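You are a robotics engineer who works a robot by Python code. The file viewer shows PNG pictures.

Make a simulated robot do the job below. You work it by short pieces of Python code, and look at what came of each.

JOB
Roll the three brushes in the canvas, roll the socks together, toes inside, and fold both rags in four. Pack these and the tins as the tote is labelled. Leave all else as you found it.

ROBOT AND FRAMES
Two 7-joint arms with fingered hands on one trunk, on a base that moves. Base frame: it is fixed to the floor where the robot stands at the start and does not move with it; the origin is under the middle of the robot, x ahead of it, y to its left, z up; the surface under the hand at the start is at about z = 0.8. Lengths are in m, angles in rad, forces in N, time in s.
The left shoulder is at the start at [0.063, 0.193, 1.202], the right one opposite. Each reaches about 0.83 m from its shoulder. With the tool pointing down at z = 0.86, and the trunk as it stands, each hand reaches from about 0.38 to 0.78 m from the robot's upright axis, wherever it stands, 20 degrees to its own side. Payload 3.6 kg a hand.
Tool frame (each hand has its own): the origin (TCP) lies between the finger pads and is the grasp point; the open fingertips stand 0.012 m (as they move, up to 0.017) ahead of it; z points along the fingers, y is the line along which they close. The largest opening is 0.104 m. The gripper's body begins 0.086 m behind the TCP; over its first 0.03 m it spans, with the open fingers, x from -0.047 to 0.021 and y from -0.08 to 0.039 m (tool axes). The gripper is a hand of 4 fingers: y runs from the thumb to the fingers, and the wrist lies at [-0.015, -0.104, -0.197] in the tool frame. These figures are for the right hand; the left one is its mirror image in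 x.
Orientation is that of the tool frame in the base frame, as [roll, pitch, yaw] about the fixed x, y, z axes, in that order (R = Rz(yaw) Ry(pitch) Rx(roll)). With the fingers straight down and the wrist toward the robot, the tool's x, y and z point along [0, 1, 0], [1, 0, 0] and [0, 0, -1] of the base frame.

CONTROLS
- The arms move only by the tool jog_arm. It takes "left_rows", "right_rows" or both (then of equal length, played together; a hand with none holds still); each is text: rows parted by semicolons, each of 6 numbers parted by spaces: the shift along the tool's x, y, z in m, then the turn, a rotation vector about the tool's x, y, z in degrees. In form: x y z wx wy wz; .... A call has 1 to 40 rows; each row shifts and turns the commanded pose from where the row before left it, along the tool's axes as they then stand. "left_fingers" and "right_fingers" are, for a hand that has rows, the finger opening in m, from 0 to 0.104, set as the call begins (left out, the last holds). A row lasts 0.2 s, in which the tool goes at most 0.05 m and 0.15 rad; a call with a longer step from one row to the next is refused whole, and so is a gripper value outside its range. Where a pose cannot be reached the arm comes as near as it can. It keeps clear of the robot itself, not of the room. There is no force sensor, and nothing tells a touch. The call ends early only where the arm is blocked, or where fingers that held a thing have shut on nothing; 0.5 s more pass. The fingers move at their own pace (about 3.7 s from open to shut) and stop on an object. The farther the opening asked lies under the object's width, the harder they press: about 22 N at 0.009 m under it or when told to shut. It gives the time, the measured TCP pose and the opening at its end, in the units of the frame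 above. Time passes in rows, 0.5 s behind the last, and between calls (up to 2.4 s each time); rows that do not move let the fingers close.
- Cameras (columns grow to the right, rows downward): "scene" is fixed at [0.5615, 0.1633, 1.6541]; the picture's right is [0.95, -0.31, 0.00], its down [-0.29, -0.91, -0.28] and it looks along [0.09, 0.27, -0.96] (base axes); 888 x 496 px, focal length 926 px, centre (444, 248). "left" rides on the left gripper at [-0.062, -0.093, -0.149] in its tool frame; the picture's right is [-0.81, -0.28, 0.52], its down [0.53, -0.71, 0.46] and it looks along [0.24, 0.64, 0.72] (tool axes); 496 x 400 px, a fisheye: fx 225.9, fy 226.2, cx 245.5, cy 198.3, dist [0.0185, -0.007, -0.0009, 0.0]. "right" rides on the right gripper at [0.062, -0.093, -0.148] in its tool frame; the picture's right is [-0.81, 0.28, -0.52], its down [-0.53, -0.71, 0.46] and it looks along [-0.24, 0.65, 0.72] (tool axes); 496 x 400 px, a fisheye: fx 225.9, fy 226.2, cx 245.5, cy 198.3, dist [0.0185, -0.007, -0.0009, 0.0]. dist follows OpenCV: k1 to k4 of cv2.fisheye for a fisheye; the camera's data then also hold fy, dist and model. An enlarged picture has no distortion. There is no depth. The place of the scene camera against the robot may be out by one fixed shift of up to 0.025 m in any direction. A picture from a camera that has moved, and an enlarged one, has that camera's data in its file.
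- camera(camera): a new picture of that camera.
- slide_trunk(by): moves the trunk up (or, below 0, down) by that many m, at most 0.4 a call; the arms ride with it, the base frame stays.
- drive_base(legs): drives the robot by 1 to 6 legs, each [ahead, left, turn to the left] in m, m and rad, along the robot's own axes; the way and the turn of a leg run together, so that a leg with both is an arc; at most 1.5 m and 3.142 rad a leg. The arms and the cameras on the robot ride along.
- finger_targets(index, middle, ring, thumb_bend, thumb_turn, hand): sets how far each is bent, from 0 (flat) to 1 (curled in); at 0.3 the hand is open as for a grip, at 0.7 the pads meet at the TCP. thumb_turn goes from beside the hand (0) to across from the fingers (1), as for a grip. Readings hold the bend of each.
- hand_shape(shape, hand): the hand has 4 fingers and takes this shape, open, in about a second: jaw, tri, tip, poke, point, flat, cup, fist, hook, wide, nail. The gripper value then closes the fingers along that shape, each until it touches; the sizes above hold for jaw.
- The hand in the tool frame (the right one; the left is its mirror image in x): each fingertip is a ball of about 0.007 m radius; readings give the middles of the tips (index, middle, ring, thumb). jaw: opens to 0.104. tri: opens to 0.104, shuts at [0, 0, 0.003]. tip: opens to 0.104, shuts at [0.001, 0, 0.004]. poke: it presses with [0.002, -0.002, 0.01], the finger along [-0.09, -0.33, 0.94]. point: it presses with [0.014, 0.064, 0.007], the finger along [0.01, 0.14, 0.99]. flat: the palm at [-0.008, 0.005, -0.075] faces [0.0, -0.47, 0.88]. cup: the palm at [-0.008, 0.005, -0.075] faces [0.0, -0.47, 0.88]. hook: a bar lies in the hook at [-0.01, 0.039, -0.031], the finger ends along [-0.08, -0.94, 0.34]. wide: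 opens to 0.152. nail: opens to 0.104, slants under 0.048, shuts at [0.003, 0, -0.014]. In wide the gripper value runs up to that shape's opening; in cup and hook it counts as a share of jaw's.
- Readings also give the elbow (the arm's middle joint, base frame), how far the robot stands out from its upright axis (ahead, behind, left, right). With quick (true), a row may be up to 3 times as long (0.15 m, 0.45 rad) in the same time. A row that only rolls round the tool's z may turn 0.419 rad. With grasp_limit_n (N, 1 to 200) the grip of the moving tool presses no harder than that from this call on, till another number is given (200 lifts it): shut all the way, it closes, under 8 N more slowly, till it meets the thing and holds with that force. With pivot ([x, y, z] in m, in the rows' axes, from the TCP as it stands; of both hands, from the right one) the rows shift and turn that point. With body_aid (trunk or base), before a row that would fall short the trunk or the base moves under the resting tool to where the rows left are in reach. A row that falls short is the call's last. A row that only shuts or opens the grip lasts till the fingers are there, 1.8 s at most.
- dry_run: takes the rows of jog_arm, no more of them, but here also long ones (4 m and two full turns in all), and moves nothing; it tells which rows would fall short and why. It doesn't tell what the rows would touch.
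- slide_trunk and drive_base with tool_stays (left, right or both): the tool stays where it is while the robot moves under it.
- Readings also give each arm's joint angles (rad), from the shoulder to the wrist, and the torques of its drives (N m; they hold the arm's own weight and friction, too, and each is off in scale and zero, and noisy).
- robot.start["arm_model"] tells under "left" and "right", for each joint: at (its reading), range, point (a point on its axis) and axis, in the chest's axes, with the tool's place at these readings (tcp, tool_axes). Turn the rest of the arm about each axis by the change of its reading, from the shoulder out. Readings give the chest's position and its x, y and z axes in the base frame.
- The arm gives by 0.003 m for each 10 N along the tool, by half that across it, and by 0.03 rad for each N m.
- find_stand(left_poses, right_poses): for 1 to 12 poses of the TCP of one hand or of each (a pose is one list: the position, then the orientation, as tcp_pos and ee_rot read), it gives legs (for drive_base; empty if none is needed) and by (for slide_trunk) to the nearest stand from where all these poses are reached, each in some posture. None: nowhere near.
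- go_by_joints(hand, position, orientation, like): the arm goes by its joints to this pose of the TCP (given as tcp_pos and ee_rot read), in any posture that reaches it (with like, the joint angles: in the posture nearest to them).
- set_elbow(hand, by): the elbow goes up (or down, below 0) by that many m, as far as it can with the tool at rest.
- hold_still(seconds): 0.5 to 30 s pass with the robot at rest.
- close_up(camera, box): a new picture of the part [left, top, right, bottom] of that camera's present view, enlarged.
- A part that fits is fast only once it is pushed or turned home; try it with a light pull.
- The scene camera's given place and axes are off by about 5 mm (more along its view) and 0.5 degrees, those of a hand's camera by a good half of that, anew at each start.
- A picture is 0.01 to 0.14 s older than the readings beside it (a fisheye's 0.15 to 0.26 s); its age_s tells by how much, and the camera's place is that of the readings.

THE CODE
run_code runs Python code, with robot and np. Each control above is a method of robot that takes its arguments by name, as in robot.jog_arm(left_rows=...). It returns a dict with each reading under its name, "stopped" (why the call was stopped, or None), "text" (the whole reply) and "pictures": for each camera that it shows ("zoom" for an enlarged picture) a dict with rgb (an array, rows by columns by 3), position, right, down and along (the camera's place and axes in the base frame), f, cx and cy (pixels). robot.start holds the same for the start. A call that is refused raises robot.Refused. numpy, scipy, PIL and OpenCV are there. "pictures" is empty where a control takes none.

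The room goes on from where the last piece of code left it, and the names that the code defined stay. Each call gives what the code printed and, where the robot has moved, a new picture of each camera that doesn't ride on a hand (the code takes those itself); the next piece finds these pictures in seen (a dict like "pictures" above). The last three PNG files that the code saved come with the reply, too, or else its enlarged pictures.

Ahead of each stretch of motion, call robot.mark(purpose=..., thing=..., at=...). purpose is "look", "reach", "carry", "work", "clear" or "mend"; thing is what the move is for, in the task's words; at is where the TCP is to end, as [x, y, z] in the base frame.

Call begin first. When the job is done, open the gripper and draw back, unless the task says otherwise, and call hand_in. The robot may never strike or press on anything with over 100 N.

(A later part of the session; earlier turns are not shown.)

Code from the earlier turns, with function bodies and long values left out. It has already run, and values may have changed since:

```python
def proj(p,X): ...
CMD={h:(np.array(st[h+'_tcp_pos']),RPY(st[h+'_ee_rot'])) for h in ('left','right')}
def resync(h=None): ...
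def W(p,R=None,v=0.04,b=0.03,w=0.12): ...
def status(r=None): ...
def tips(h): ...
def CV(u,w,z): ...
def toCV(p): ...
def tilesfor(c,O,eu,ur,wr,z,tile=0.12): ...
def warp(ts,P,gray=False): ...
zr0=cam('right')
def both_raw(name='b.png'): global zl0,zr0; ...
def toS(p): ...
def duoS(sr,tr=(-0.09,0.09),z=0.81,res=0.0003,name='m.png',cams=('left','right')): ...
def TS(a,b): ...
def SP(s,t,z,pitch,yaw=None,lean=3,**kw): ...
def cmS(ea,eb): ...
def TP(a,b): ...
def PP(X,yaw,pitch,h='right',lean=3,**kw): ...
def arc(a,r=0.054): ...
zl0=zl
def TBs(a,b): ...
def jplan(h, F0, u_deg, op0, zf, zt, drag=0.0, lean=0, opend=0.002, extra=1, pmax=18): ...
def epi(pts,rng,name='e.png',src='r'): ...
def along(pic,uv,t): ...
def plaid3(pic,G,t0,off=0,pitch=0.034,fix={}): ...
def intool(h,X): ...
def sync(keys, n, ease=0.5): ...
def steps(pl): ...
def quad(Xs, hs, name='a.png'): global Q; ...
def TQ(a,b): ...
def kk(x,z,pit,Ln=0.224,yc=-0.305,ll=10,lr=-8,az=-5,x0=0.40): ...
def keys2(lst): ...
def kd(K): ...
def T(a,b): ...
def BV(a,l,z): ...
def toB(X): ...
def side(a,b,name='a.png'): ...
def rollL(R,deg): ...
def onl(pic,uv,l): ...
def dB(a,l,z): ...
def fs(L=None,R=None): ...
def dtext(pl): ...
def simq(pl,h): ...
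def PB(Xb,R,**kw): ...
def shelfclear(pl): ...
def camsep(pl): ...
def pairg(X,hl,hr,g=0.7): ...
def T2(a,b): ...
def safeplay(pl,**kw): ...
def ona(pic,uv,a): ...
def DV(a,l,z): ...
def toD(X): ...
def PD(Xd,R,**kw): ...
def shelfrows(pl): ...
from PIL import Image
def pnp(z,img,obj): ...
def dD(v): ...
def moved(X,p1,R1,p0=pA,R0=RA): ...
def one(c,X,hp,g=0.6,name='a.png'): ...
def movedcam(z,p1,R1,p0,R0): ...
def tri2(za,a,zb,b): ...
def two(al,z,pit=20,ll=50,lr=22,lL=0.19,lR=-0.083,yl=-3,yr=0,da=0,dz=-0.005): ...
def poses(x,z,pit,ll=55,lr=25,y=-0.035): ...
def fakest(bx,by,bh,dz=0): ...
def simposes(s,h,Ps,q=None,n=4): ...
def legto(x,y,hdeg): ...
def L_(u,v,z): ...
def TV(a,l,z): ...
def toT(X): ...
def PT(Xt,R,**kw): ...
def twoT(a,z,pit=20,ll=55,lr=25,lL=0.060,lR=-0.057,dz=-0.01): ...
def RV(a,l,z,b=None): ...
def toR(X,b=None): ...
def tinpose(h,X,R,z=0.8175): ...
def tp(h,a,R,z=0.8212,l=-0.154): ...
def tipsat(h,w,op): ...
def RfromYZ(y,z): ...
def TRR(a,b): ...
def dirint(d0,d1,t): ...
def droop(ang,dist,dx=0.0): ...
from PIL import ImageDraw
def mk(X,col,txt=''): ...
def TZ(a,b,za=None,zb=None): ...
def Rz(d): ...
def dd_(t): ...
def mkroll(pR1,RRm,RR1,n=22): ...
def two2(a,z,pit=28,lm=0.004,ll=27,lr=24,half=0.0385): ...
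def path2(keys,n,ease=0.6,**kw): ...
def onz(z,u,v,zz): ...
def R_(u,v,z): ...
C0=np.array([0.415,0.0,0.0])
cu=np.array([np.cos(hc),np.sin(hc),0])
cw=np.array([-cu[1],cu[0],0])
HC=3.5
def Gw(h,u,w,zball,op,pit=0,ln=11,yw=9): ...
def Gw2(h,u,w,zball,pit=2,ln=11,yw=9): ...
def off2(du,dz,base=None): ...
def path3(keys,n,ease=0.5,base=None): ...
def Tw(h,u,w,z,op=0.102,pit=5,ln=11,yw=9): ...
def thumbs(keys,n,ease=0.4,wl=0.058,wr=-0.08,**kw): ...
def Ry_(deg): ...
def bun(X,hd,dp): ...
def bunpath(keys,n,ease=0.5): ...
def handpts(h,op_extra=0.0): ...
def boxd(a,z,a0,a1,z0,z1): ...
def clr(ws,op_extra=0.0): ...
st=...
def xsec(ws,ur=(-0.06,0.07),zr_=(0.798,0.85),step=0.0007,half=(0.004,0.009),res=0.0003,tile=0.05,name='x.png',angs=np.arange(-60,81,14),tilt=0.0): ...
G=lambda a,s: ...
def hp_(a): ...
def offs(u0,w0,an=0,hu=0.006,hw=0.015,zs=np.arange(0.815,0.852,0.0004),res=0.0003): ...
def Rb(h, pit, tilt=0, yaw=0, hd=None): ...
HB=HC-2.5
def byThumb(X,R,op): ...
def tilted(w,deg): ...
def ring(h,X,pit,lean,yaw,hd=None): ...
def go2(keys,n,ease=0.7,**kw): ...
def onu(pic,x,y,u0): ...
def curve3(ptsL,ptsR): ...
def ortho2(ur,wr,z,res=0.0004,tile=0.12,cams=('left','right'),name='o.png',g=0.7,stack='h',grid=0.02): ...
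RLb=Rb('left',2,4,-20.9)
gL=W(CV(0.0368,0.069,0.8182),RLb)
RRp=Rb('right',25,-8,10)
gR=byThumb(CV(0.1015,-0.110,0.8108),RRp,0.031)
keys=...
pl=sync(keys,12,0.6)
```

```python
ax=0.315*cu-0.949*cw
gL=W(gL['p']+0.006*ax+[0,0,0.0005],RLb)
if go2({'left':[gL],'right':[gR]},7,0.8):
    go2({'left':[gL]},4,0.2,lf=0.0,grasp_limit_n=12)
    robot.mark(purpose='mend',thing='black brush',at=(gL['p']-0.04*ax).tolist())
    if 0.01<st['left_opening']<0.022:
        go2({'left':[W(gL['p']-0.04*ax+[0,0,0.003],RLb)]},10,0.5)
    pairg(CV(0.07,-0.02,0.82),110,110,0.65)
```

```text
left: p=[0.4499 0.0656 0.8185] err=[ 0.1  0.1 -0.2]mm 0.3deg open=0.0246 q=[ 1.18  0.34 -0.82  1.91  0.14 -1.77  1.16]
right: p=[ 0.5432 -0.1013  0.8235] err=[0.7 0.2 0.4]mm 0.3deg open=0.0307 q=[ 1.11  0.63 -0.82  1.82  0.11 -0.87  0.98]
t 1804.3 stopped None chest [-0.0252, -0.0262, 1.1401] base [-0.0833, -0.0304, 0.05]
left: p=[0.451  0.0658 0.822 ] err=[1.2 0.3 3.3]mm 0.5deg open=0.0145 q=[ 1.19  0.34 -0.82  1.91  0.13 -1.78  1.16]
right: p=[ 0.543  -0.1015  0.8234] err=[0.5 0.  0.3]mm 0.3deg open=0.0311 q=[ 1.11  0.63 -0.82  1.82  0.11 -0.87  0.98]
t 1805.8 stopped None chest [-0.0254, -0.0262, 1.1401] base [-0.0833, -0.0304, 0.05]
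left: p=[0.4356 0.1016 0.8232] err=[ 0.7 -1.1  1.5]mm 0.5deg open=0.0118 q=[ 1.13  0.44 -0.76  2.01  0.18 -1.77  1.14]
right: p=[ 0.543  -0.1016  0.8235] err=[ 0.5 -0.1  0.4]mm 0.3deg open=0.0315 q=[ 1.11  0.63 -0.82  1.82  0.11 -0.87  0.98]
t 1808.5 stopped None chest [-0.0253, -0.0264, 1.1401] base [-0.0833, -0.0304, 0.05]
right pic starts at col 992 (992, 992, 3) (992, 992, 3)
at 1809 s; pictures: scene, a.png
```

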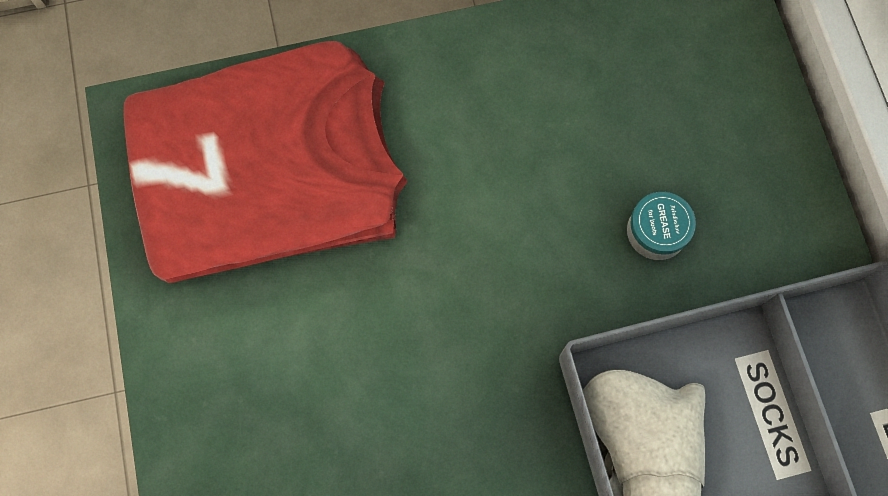

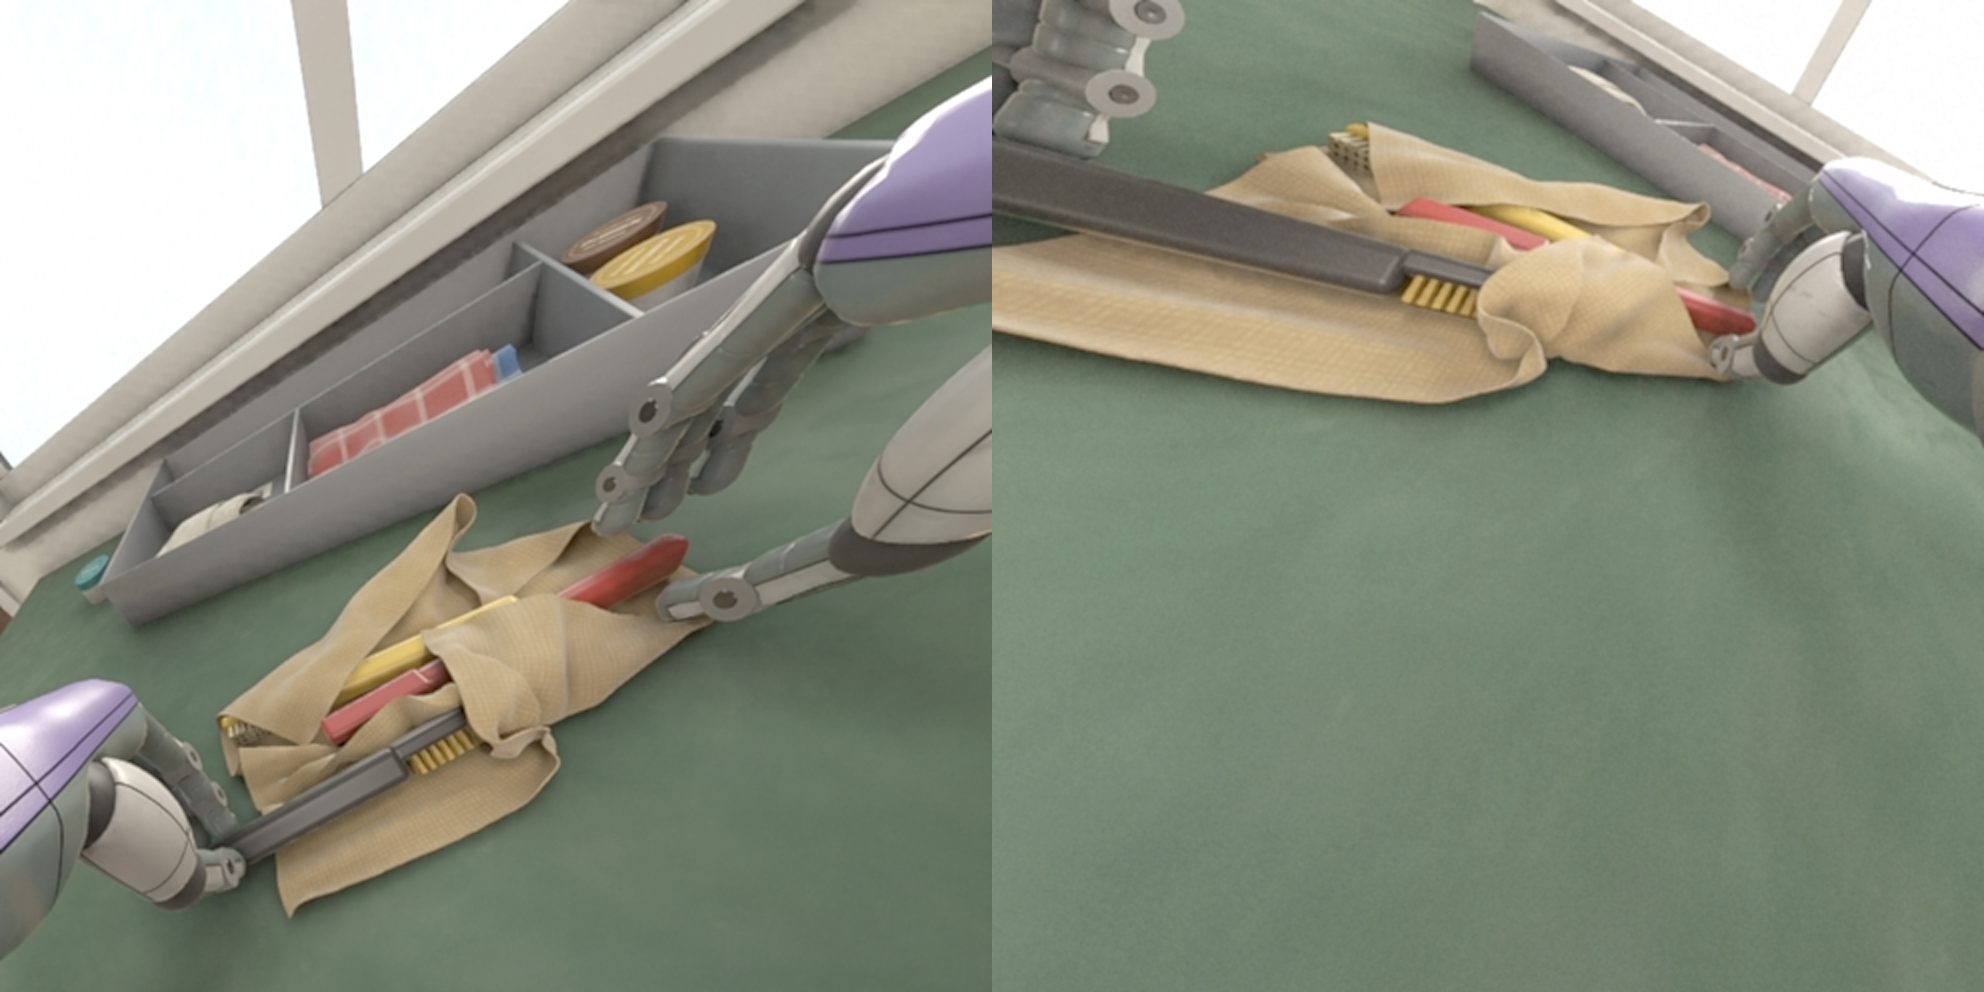

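```python
pL,RL=CMD['left']
keys={'left':[W(pL-0.035*ax+[0,0,0.001],RLb),W(CV(0.006,0.185,0.8245),Rb('left',2,4,-12)),W(CV(0.006,0.25,0.8235),Rb('left',2,4,-5)),W(CV(0.008,0.305,0.8195),Rb('left',2,4,-2.5))]}
robot.mark(purpose='mend',thing='black brush',at=keys['left'][-1]['p'].tolist())
if go2(keys,22,0.5):
    both_raw()
```

```text
STOPPED stopped in row 12 (left hand): the held thing left the tool; the commanded pose is now the measured one
left: p=[0.4088 0.189  0.824 ] err=[   4.4 -115.9    4.5]mm 8.9deg open=0.0 q=[ 0.98  0.77 -0.58  2.16  0.43 -1.53  0.97]
right: p=[ 0.5429 -0.1015  0.8231] err=[ 0.4  0.  -0. ]mm 0.3deg open=0.0288 q=[ 1.11  0.63 -0.82  1.83  0.11 -0.87  0.98]
t 1812.0 stopped stopped in row 12 (left hand): the held thing left the tool; the commanded pose is now the measured one chest [-0.025, -0.0262, 1.1393] base [-0.0833, -0.0304, 0.05]
at 1812 s; pictures: scene
```

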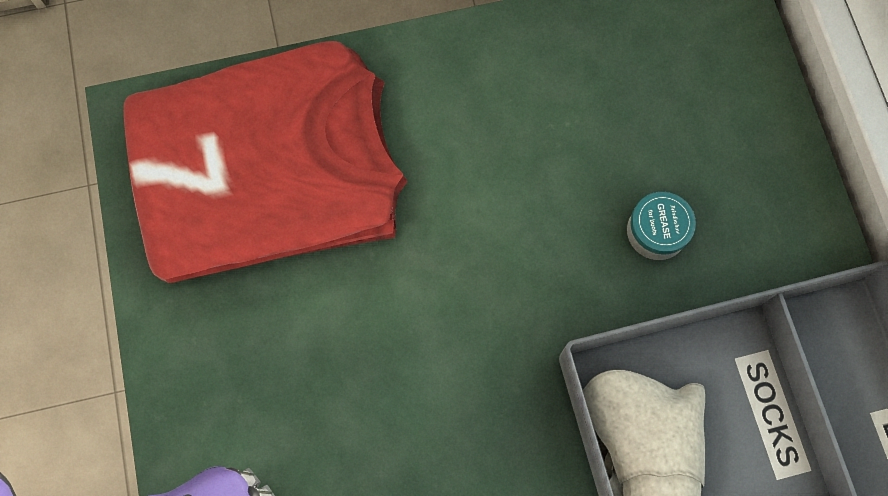

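```python
both_raw()
pairg(CV(0.04,0.04,0.815),110,80,0.65)
```

```text
right pic starts at col 992 (992, 992, 3) (992, 992, 3)
at 1812 s; pictures: b.png, a.png
```

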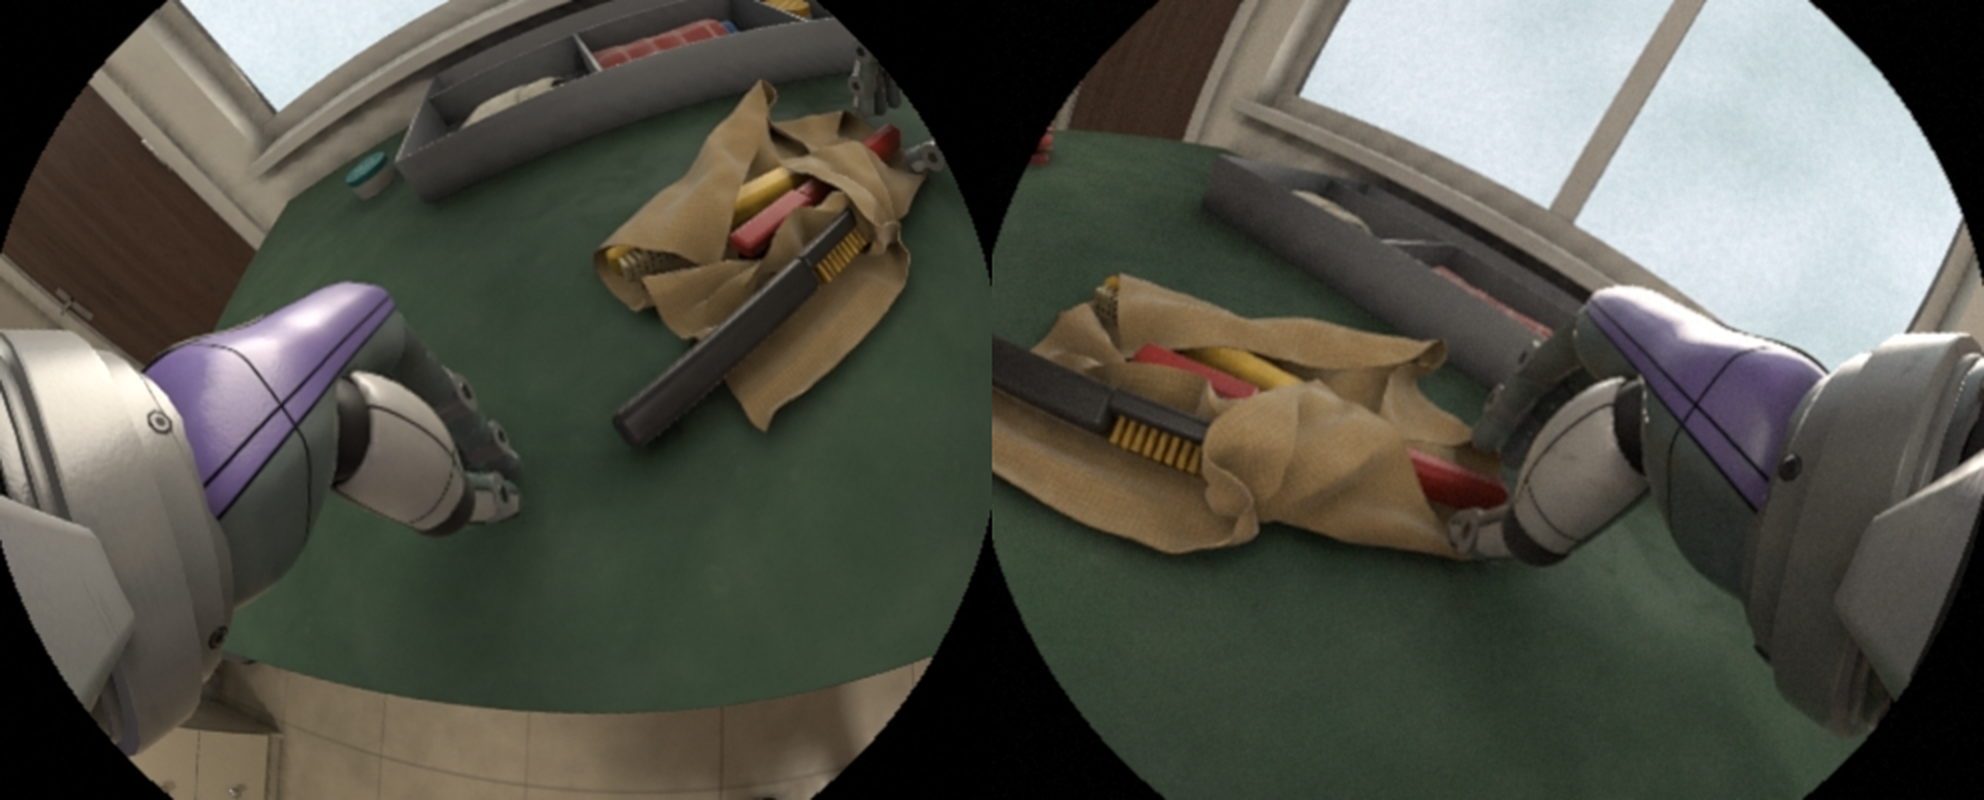

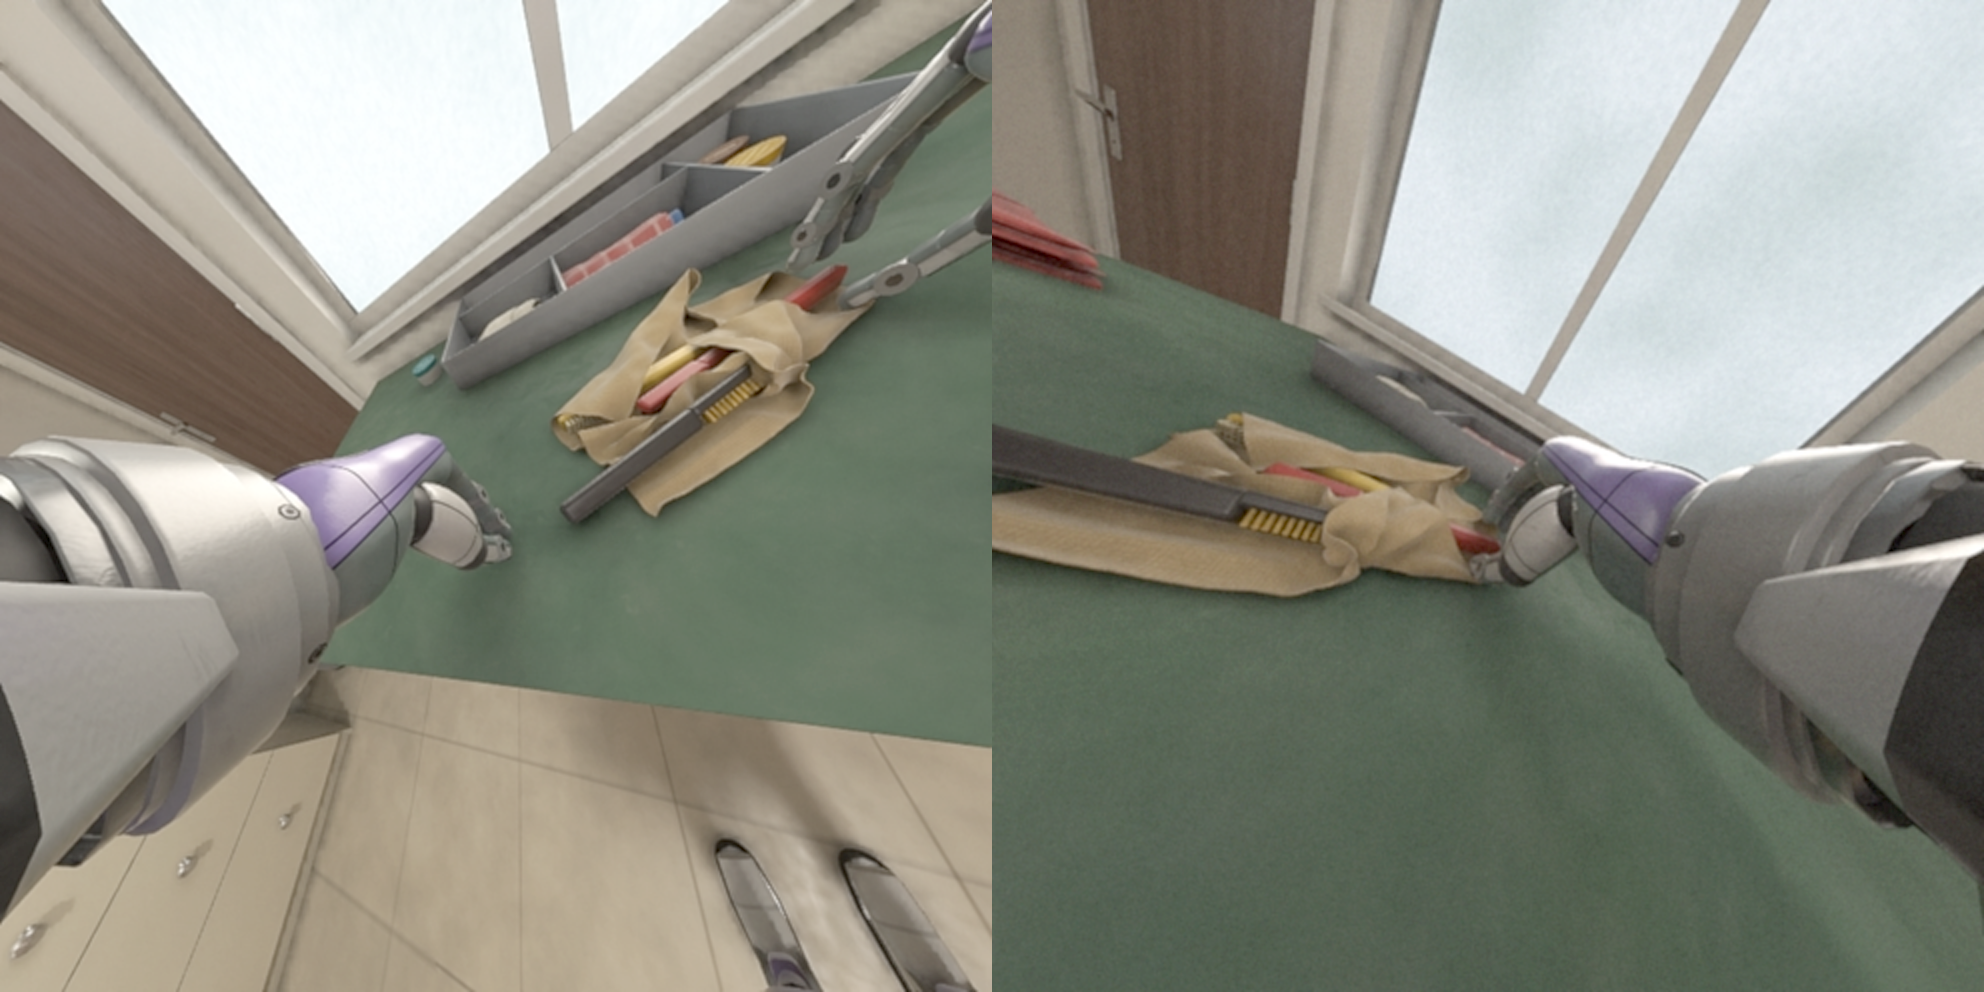

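```python
z=one('left',CV(0.035,0.085,0.812),65,0.6,'m.png'); zl=z
X1,e=tri2(zl0,(812/2,262/2),zr0,((1112-992)/2,398/2)) if False else (None,None)
im=Image.open('m.png').convert('RGB'); d=ImageDraw.Draw(im)
for u in np.arange(0,0.081,0.01):
    for w in np.arange(0.02,0.151,0.01):
        x,y=np.ravel(proj(z,CV(u,w,0.817)))[:2]*2; d.ellipse([x-2,y-2,x+2,y+2],fill=(255,0,0) if abs(u-0.02)<1e-6 or abs(w-0.12)<1e-6 else (0,0,255))
im.save('m.png')
```

```text
at 1812 s; pictures: m.png
```

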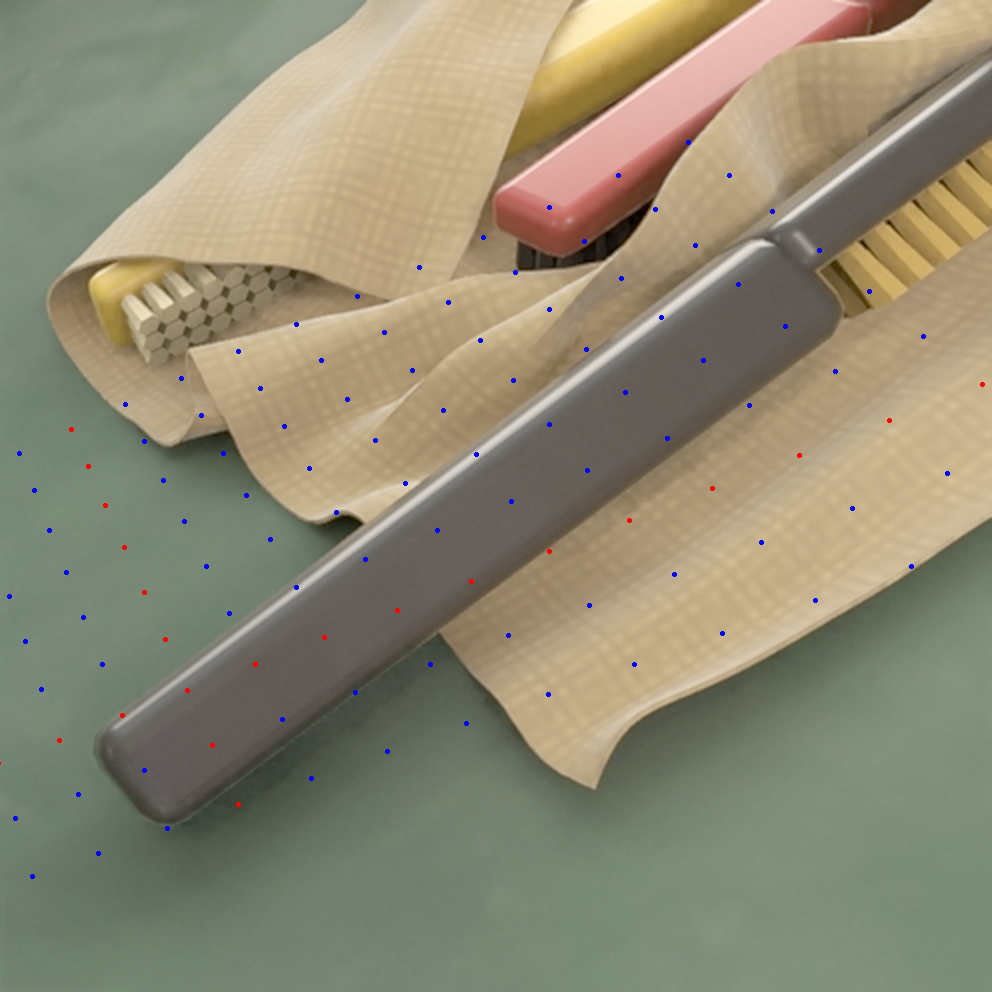

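```python
gL=W(CV(0.0245,0.102,0.8148),RLb)
keys={'left':[W(CV(0.012,0.16,0.846),Rb('left',2,4,-15)),W(gL['p']+[0,0.004,0.026],RLb),gL]}
robot.mark(purpose='mend',thing='black brush',at=gL['p'].tolist())
if go2(keys,13,0.6,lf=0.036):
    go2({'left':[W(gL['p']+[0,0,0.0005],RLb)]},5,0.2,lf=0.0,grasp_limit_n=10)
    if 0.012<st['left_opening']<0.024:
        go2({'left':[W(gL['p']-0.045*ax+[0,0,0.004],RLb)]},10,0.5)
    pairg(CV(0.05,0.01,0.82),90,90,0.65)
```

```text
left: p=[0.4334 0.1028 0.8145] err=[ 0.2 -0.5 -0.3]mm 0.2deg open=0.0357 q=[ 1.13  0.46 -0.78  2.01  0.18 -1.75  1.15]
right: p=[ 0.5429 -0.1016  0.8233] err=[ 0.  -0.1  0.2]mm 0.0deg open=0.0294 q=[ 1.11  0.63 -0.81  1.83  0.11 -0.87  0.98]
t 1815.1 stopped None chest [-0.0249, -0.0263, 1.1391] base [-0.0833, -0.0304, 0.05]
left: p=[0.4334 0.103  0.8153] err=[ 0.2 -0.3  0. ]mm 0.2deg open=0.0063 q=[ 1.13  0.46 -0.78  2.02  0.18 -1.75  1.15]
right: p=[ 0.5429 -0.1016  0.8232] err=[ 0.  -0.1  0.1]mm 0.0deg open=0.0315 q=[ 1.11  0.63 -0.81  1.83  0.11 -0.87  0.98]
t 1817.5 stopped None chest [-0.0249, -0.0263, 1.1391] base [-0.0833, -0.0304, 0.05]
right pic starts at col 992 (992, 992, 3) (992, 992, 3)
at 1818 s; pictures: scene, a.png
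```

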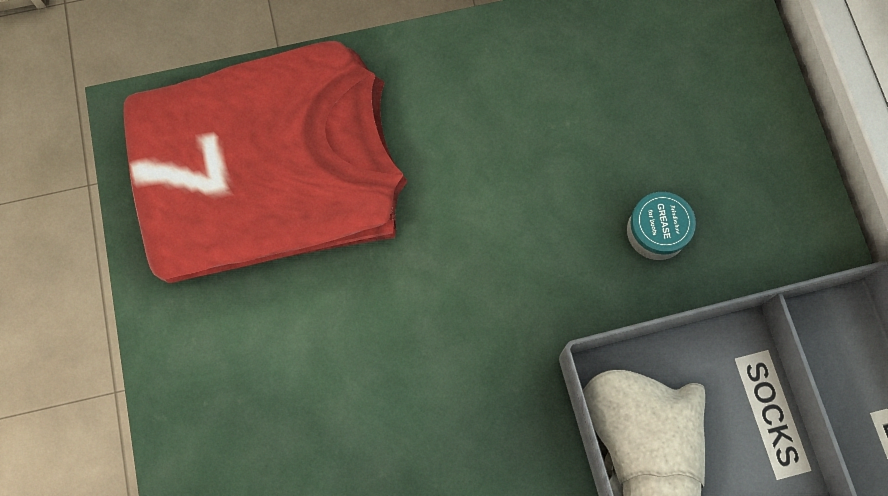

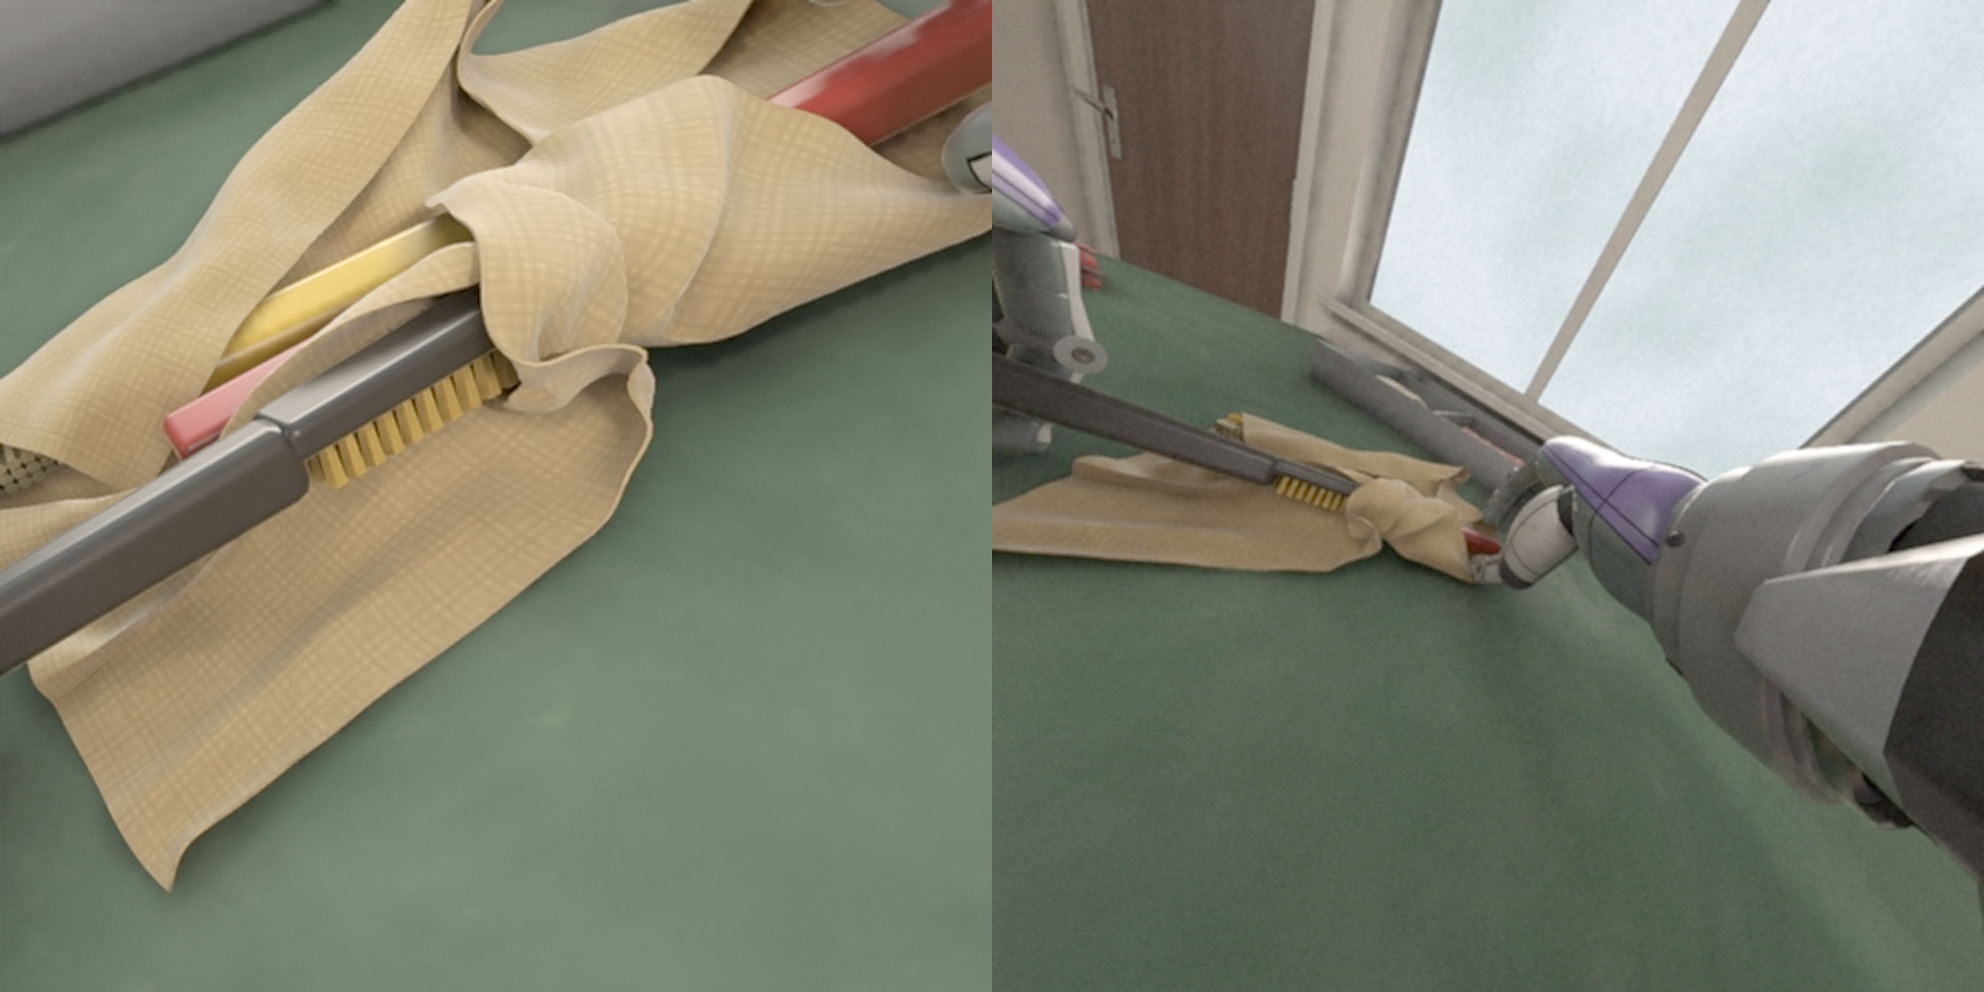

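```python
import inspect
status()
both_raw()
```

```text
left: p=[0.4334 0.103  0.8153] err=[ 0.2 -0.3  0. ]mm 0.2deg open=0.0063 q=[ 1.13  0.46 -0.78  2.02  0.18 -1.75  1.15]
right: p=[ 0.5429 -0.1016  0.8232] err=[ 0.  -0.1  0.1]mm 0.0deg open=0.0315 q=[ 1.11  0.63 -0.81  1.83  0.11 -0.87  0.98]
t 1817.5 stopped None chest [-0.0249, -0.0263, 1.1391] base [-0.0833, -0.0304, 0.05]
at 1819 s; pictures: b.png
```

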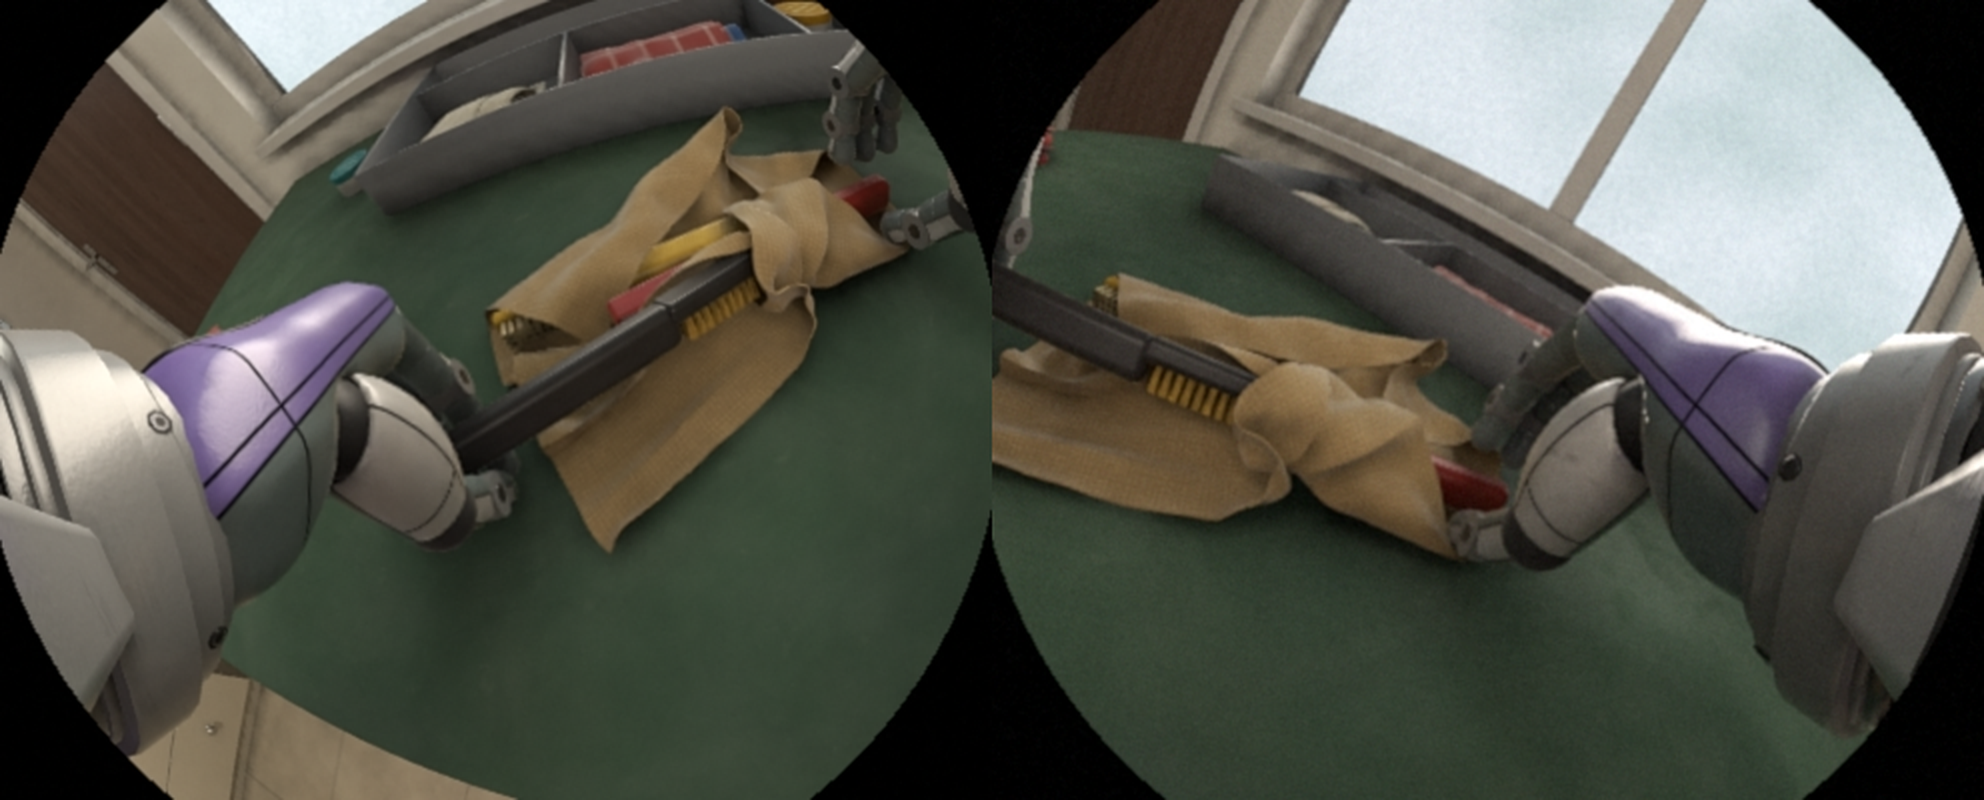

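```python
import linecache
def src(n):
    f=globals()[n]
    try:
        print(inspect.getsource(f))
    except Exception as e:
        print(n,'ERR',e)
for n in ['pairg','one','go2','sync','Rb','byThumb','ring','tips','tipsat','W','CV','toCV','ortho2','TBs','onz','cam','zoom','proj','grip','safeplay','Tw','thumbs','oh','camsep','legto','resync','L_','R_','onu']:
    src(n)
print(cu,cw,HC,HB)
pairg(CV(0.07,-0.02,0.82),0.30,0.30,0.7)
```

```text
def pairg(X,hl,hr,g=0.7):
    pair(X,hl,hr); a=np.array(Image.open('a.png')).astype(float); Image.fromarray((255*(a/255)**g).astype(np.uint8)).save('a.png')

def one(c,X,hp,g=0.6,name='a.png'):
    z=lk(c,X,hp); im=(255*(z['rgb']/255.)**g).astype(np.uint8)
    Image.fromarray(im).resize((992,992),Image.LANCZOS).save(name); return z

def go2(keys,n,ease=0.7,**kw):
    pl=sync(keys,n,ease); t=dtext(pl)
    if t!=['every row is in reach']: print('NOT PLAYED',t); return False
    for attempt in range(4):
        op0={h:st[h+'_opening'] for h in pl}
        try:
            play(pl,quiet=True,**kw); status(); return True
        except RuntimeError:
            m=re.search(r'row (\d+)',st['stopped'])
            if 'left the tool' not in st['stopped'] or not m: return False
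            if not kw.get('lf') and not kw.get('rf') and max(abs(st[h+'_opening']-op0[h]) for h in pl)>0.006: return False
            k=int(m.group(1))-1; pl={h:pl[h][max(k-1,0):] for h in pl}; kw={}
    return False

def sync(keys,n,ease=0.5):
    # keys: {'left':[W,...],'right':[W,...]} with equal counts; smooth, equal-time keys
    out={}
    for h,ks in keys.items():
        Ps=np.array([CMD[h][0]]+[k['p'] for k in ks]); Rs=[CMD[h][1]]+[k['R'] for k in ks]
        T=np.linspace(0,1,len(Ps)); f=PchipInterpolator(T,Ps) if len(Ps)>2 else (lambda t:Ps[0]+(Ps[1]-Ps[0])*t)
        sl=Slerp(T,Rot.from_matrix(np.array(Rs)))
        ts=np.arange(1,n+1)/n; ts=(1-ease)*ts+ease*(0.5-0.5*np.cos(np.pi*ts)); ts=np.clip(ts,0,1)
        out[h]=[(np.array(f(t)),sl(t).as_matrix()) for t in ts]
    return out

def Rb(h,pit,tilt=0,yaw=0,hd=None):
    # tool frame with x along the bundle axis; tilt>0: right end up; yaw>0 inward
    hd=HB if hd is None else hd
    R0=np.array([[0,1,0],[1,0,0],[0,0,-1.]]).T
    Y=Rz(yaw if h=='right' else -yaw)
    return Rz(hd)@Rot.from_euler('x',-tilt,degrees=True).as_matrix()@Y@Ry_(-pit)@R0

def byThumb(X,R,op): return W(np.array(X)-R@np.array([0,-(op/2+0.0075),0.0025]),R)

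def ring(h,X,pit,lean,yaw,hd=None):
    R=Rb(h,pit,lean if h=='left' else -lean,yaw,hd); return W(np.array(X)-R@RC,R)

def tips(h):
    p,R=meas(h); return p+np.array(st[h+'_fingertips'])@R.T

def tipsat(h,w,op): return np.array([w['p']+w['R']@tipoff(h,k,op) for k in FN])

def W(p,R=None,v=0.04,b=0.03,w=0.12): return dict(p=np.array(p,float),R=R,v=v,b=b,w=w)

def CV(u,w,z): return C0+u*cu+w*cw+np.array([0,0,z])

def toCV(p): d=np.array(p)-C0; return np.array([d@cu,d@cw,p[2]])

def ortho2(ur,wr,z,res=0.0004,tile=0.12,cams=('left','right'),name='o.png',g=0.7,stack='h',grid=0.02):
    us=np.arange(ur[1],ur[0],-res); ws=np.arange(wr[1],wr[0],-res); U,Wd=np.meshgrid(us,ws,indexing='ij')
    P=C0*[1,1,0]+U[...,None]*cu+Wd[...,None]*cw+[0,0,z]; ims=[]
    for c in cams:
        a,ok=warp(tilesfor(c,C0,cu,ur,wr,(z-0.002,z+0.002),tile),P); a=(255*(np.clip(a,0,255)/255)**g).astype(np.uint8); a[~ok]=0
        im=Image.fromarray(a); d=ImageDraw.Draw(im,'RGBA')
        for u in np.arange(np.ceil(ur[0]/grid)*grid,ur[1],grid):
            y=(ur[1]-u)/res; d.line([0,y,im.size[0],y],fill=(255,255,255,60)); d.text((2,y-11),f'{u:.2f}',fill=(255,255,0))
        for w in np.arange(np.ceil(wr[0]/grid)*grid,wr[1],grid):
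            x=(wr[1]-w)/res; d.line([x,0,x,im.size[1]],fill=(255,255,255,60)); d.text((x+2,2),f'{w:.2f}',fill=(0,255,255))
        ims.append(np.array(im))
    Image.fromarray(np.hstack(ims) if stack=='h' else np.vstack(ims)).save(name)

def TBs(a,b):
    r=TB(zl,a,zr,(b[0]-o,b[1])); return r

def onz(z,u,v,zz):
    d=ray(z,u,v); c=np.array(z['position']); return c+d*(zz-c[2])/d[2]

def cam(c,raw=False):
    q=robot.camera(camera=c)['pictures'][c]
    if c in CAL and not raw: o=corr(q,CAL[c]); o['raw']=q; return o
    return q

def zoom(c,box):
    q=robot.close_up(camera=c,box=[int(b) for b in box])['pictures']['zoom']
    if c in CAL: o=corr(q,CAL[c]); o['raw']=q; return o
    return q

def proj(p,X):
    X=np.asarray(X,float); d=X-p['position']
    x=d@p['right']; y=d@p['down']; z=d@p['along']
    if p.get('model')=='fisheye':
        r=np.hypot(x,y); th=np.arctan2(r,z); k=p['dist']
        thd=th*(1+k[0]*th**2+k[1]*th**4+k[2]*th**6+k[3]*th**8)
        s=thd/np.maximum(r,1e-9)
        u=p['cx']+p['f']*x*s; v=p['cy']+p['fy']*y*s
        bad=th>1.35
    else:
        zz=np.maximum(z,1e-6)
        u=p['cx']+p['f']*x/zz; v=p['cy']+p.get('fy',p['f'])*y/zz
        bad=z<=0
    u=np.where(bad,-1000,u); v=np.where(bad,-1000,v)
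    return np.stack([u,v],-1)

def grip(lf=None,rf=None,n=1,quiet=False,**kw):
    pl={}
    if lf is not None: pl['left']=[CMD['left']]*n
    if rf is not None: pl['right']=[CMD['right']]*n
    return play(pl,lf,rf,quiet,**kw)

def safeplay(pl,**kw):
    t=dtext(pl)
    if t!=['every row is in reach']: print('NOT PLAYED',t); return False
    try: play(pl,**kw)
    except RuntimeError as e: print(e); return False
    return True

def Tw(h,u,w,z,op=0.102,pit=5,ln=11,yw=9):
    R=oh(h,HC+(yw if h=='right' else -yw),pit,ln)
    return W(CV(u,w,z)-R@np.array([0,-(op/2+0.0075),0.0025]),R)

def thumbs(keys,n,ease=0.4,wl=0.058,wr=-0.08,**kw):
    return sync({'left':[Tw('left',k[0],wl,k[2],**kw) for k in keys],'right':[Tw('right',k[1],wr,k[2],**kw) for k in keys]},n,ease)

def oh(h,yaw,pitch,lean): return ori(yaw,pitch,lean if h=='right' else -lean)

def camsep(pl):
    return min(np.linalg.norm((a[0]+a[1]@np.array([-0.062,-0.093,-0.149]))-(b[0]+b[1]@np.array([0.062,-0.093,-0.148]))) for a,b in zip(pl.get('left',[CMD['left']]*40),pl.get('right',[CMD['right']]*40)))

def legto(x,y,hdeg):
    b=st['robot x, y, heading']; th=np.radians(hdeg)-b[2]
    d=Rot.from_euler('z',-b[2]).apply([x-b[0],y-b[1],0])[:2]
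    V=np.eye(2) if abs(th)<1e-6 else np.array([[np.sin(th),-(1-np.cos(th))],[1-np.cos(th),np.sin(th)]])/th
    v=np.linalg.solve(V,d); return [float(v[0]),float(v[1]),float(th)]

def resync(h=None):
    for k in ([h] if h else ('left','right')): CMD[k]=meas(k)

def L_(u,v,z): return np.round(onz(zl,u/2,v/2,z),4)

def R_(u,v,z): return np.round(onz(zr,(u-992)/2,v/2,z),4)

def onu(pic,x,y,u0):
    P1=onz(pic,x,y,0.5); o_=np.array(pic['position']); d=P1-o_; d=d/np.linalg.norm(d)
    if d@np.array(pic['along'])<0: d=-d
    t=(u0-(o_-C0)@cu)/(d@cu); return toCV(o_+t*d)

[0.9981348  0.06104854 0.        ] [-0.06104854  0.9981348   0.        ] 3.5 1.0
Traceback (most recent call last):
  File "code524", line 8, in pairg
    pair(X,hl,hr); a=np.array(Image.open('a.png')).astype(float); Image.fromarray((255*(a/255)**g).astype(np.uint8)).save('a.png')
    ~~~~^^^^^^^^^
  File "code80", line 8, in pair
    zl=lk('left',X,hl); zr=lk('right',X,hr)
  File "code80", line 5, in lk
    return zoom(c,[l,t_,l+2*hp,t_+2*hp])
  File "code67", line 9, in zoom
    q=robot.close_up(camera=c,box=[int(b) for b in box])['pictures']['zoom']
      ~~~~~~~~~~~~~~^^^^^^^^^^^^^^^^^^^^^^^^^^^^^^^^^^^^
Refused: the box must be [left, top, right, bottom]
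at 1819 s; pictures: none, as the robot has not moved
```

```python
pairg(CV(0.07,-0.02,0.82),70,80,0.7)
print(toCV(CMD['left'][0]), np.round([toCV(t) for t in tips('left')],4))
print(toCV(CMD['right'][0]), np.round([toCV(t) for t in tips('right')],4))
print(ax)
```

```text
right pic starts at col 992 (992, 992, 3) (992, 992, 3)
[0.0245 0.102  0.8153] [[0.0318 0.097  0.8143]
 [0.0247 0.1136 0.8126]
 [0.0172 0.1293 0.8141]
 [0.021  0.0992 0.8152]]
[ 0.12146501 -0.10911879  0.8231    ] [[ 0.1424 -0.1013  0.8301]
 [ 0.1443 -0.1185  0.8282]
 [ 0.1455 -0.1349  0.8296]
 [ 0.1024 -0.1102  0.8106]]
[ 0.37234753 -0.92799963  0.        ]
at 1819 s; pictures: a.png
```

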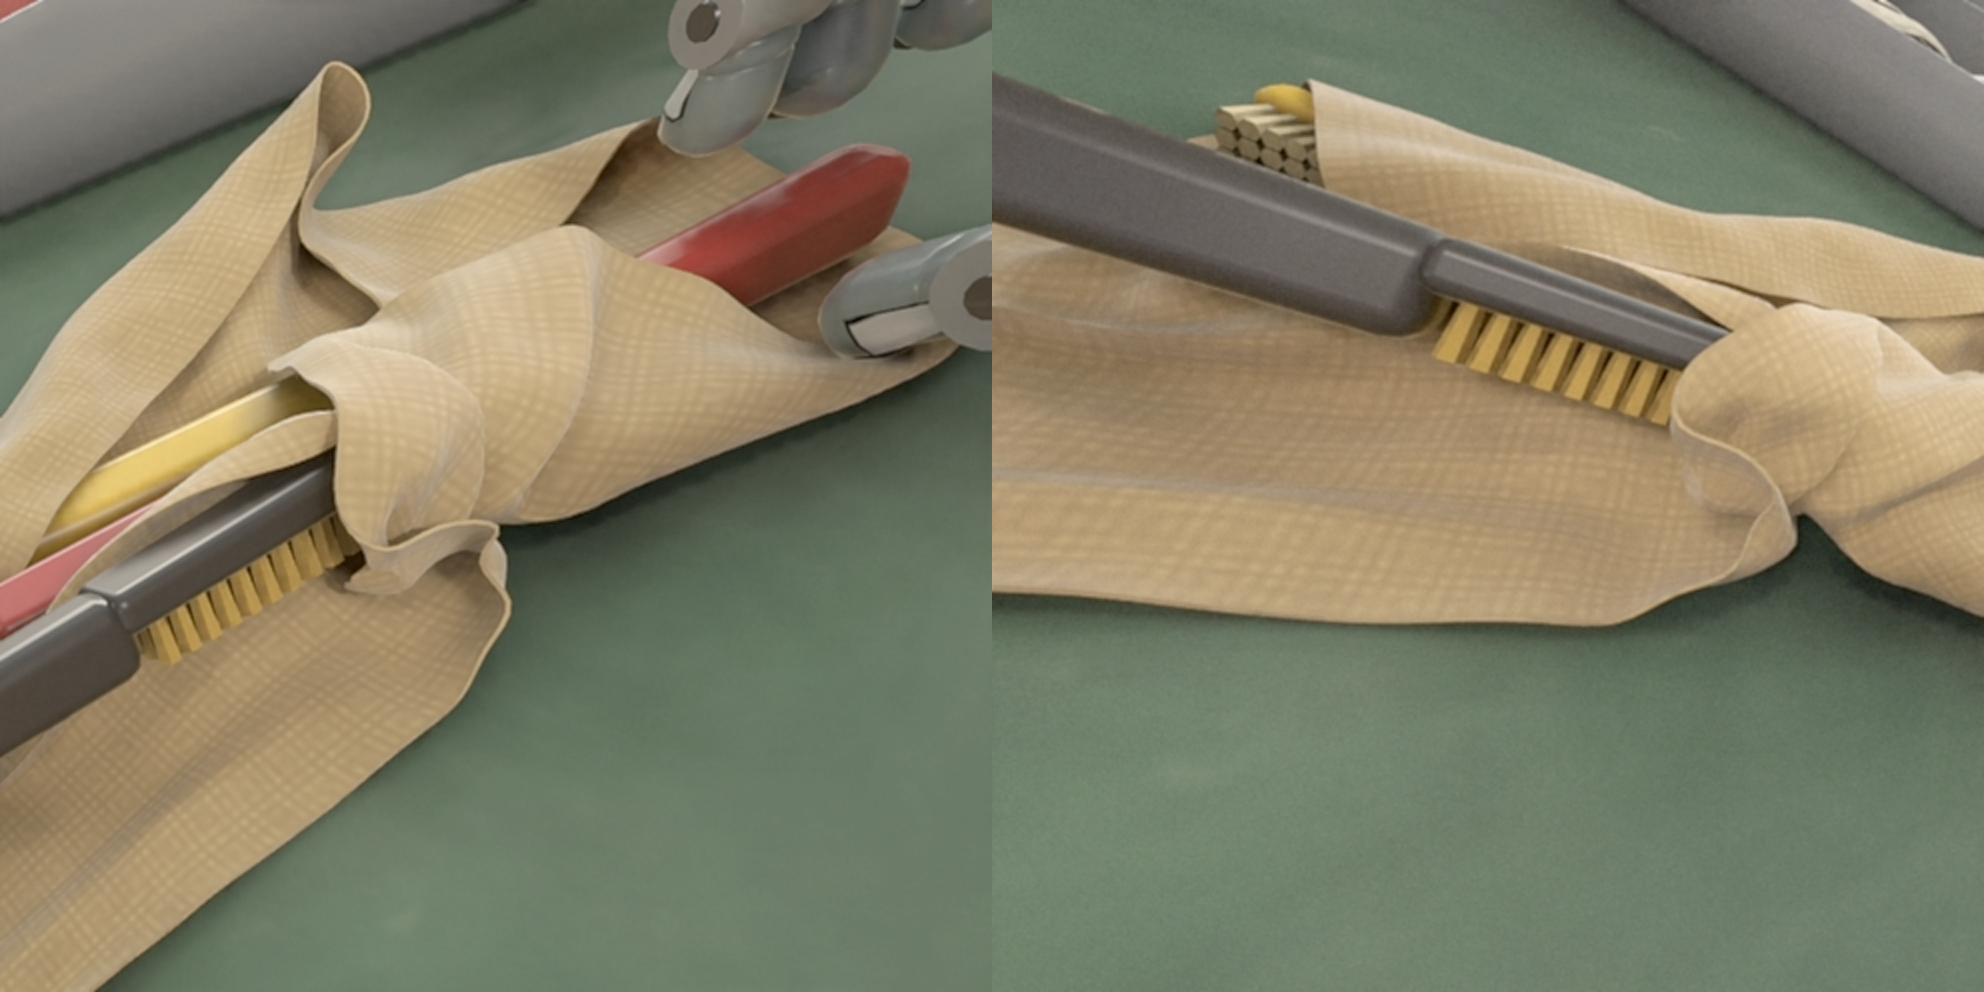

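```python
pairg(CV(0.03,0.09,0.82),70,60,0.55)
print({k:v for k,v in st.items() if 'bend' in k or 'finger' in k})
```

```text
right pic starts at col 992 (992, 992, 3) (992, 992, 3)
{'left_bend': [0.71, 0.71, 0.71, 0.67, 1.0], 'left_fingertips': [[-0.0066, 0.0053, 0.0015], [0.0114, 0.0038, 0.002], [0.0286, 0.0016, -0.0007], [-0.0012, -0.0043, 0.0001]], 'right_bend': [0.59, 0.58, 0.58, 0.57, 1.0], 'right_fingertips': [[0.0059, 0.0223, 0.0042], [-0.0115, 0.0221, 0.0035], [-0.0275, 0.0228, -0.0002], [-0.0002, -0.0227, 0.0029]]}
at 1819 s; pictures: a.png
```

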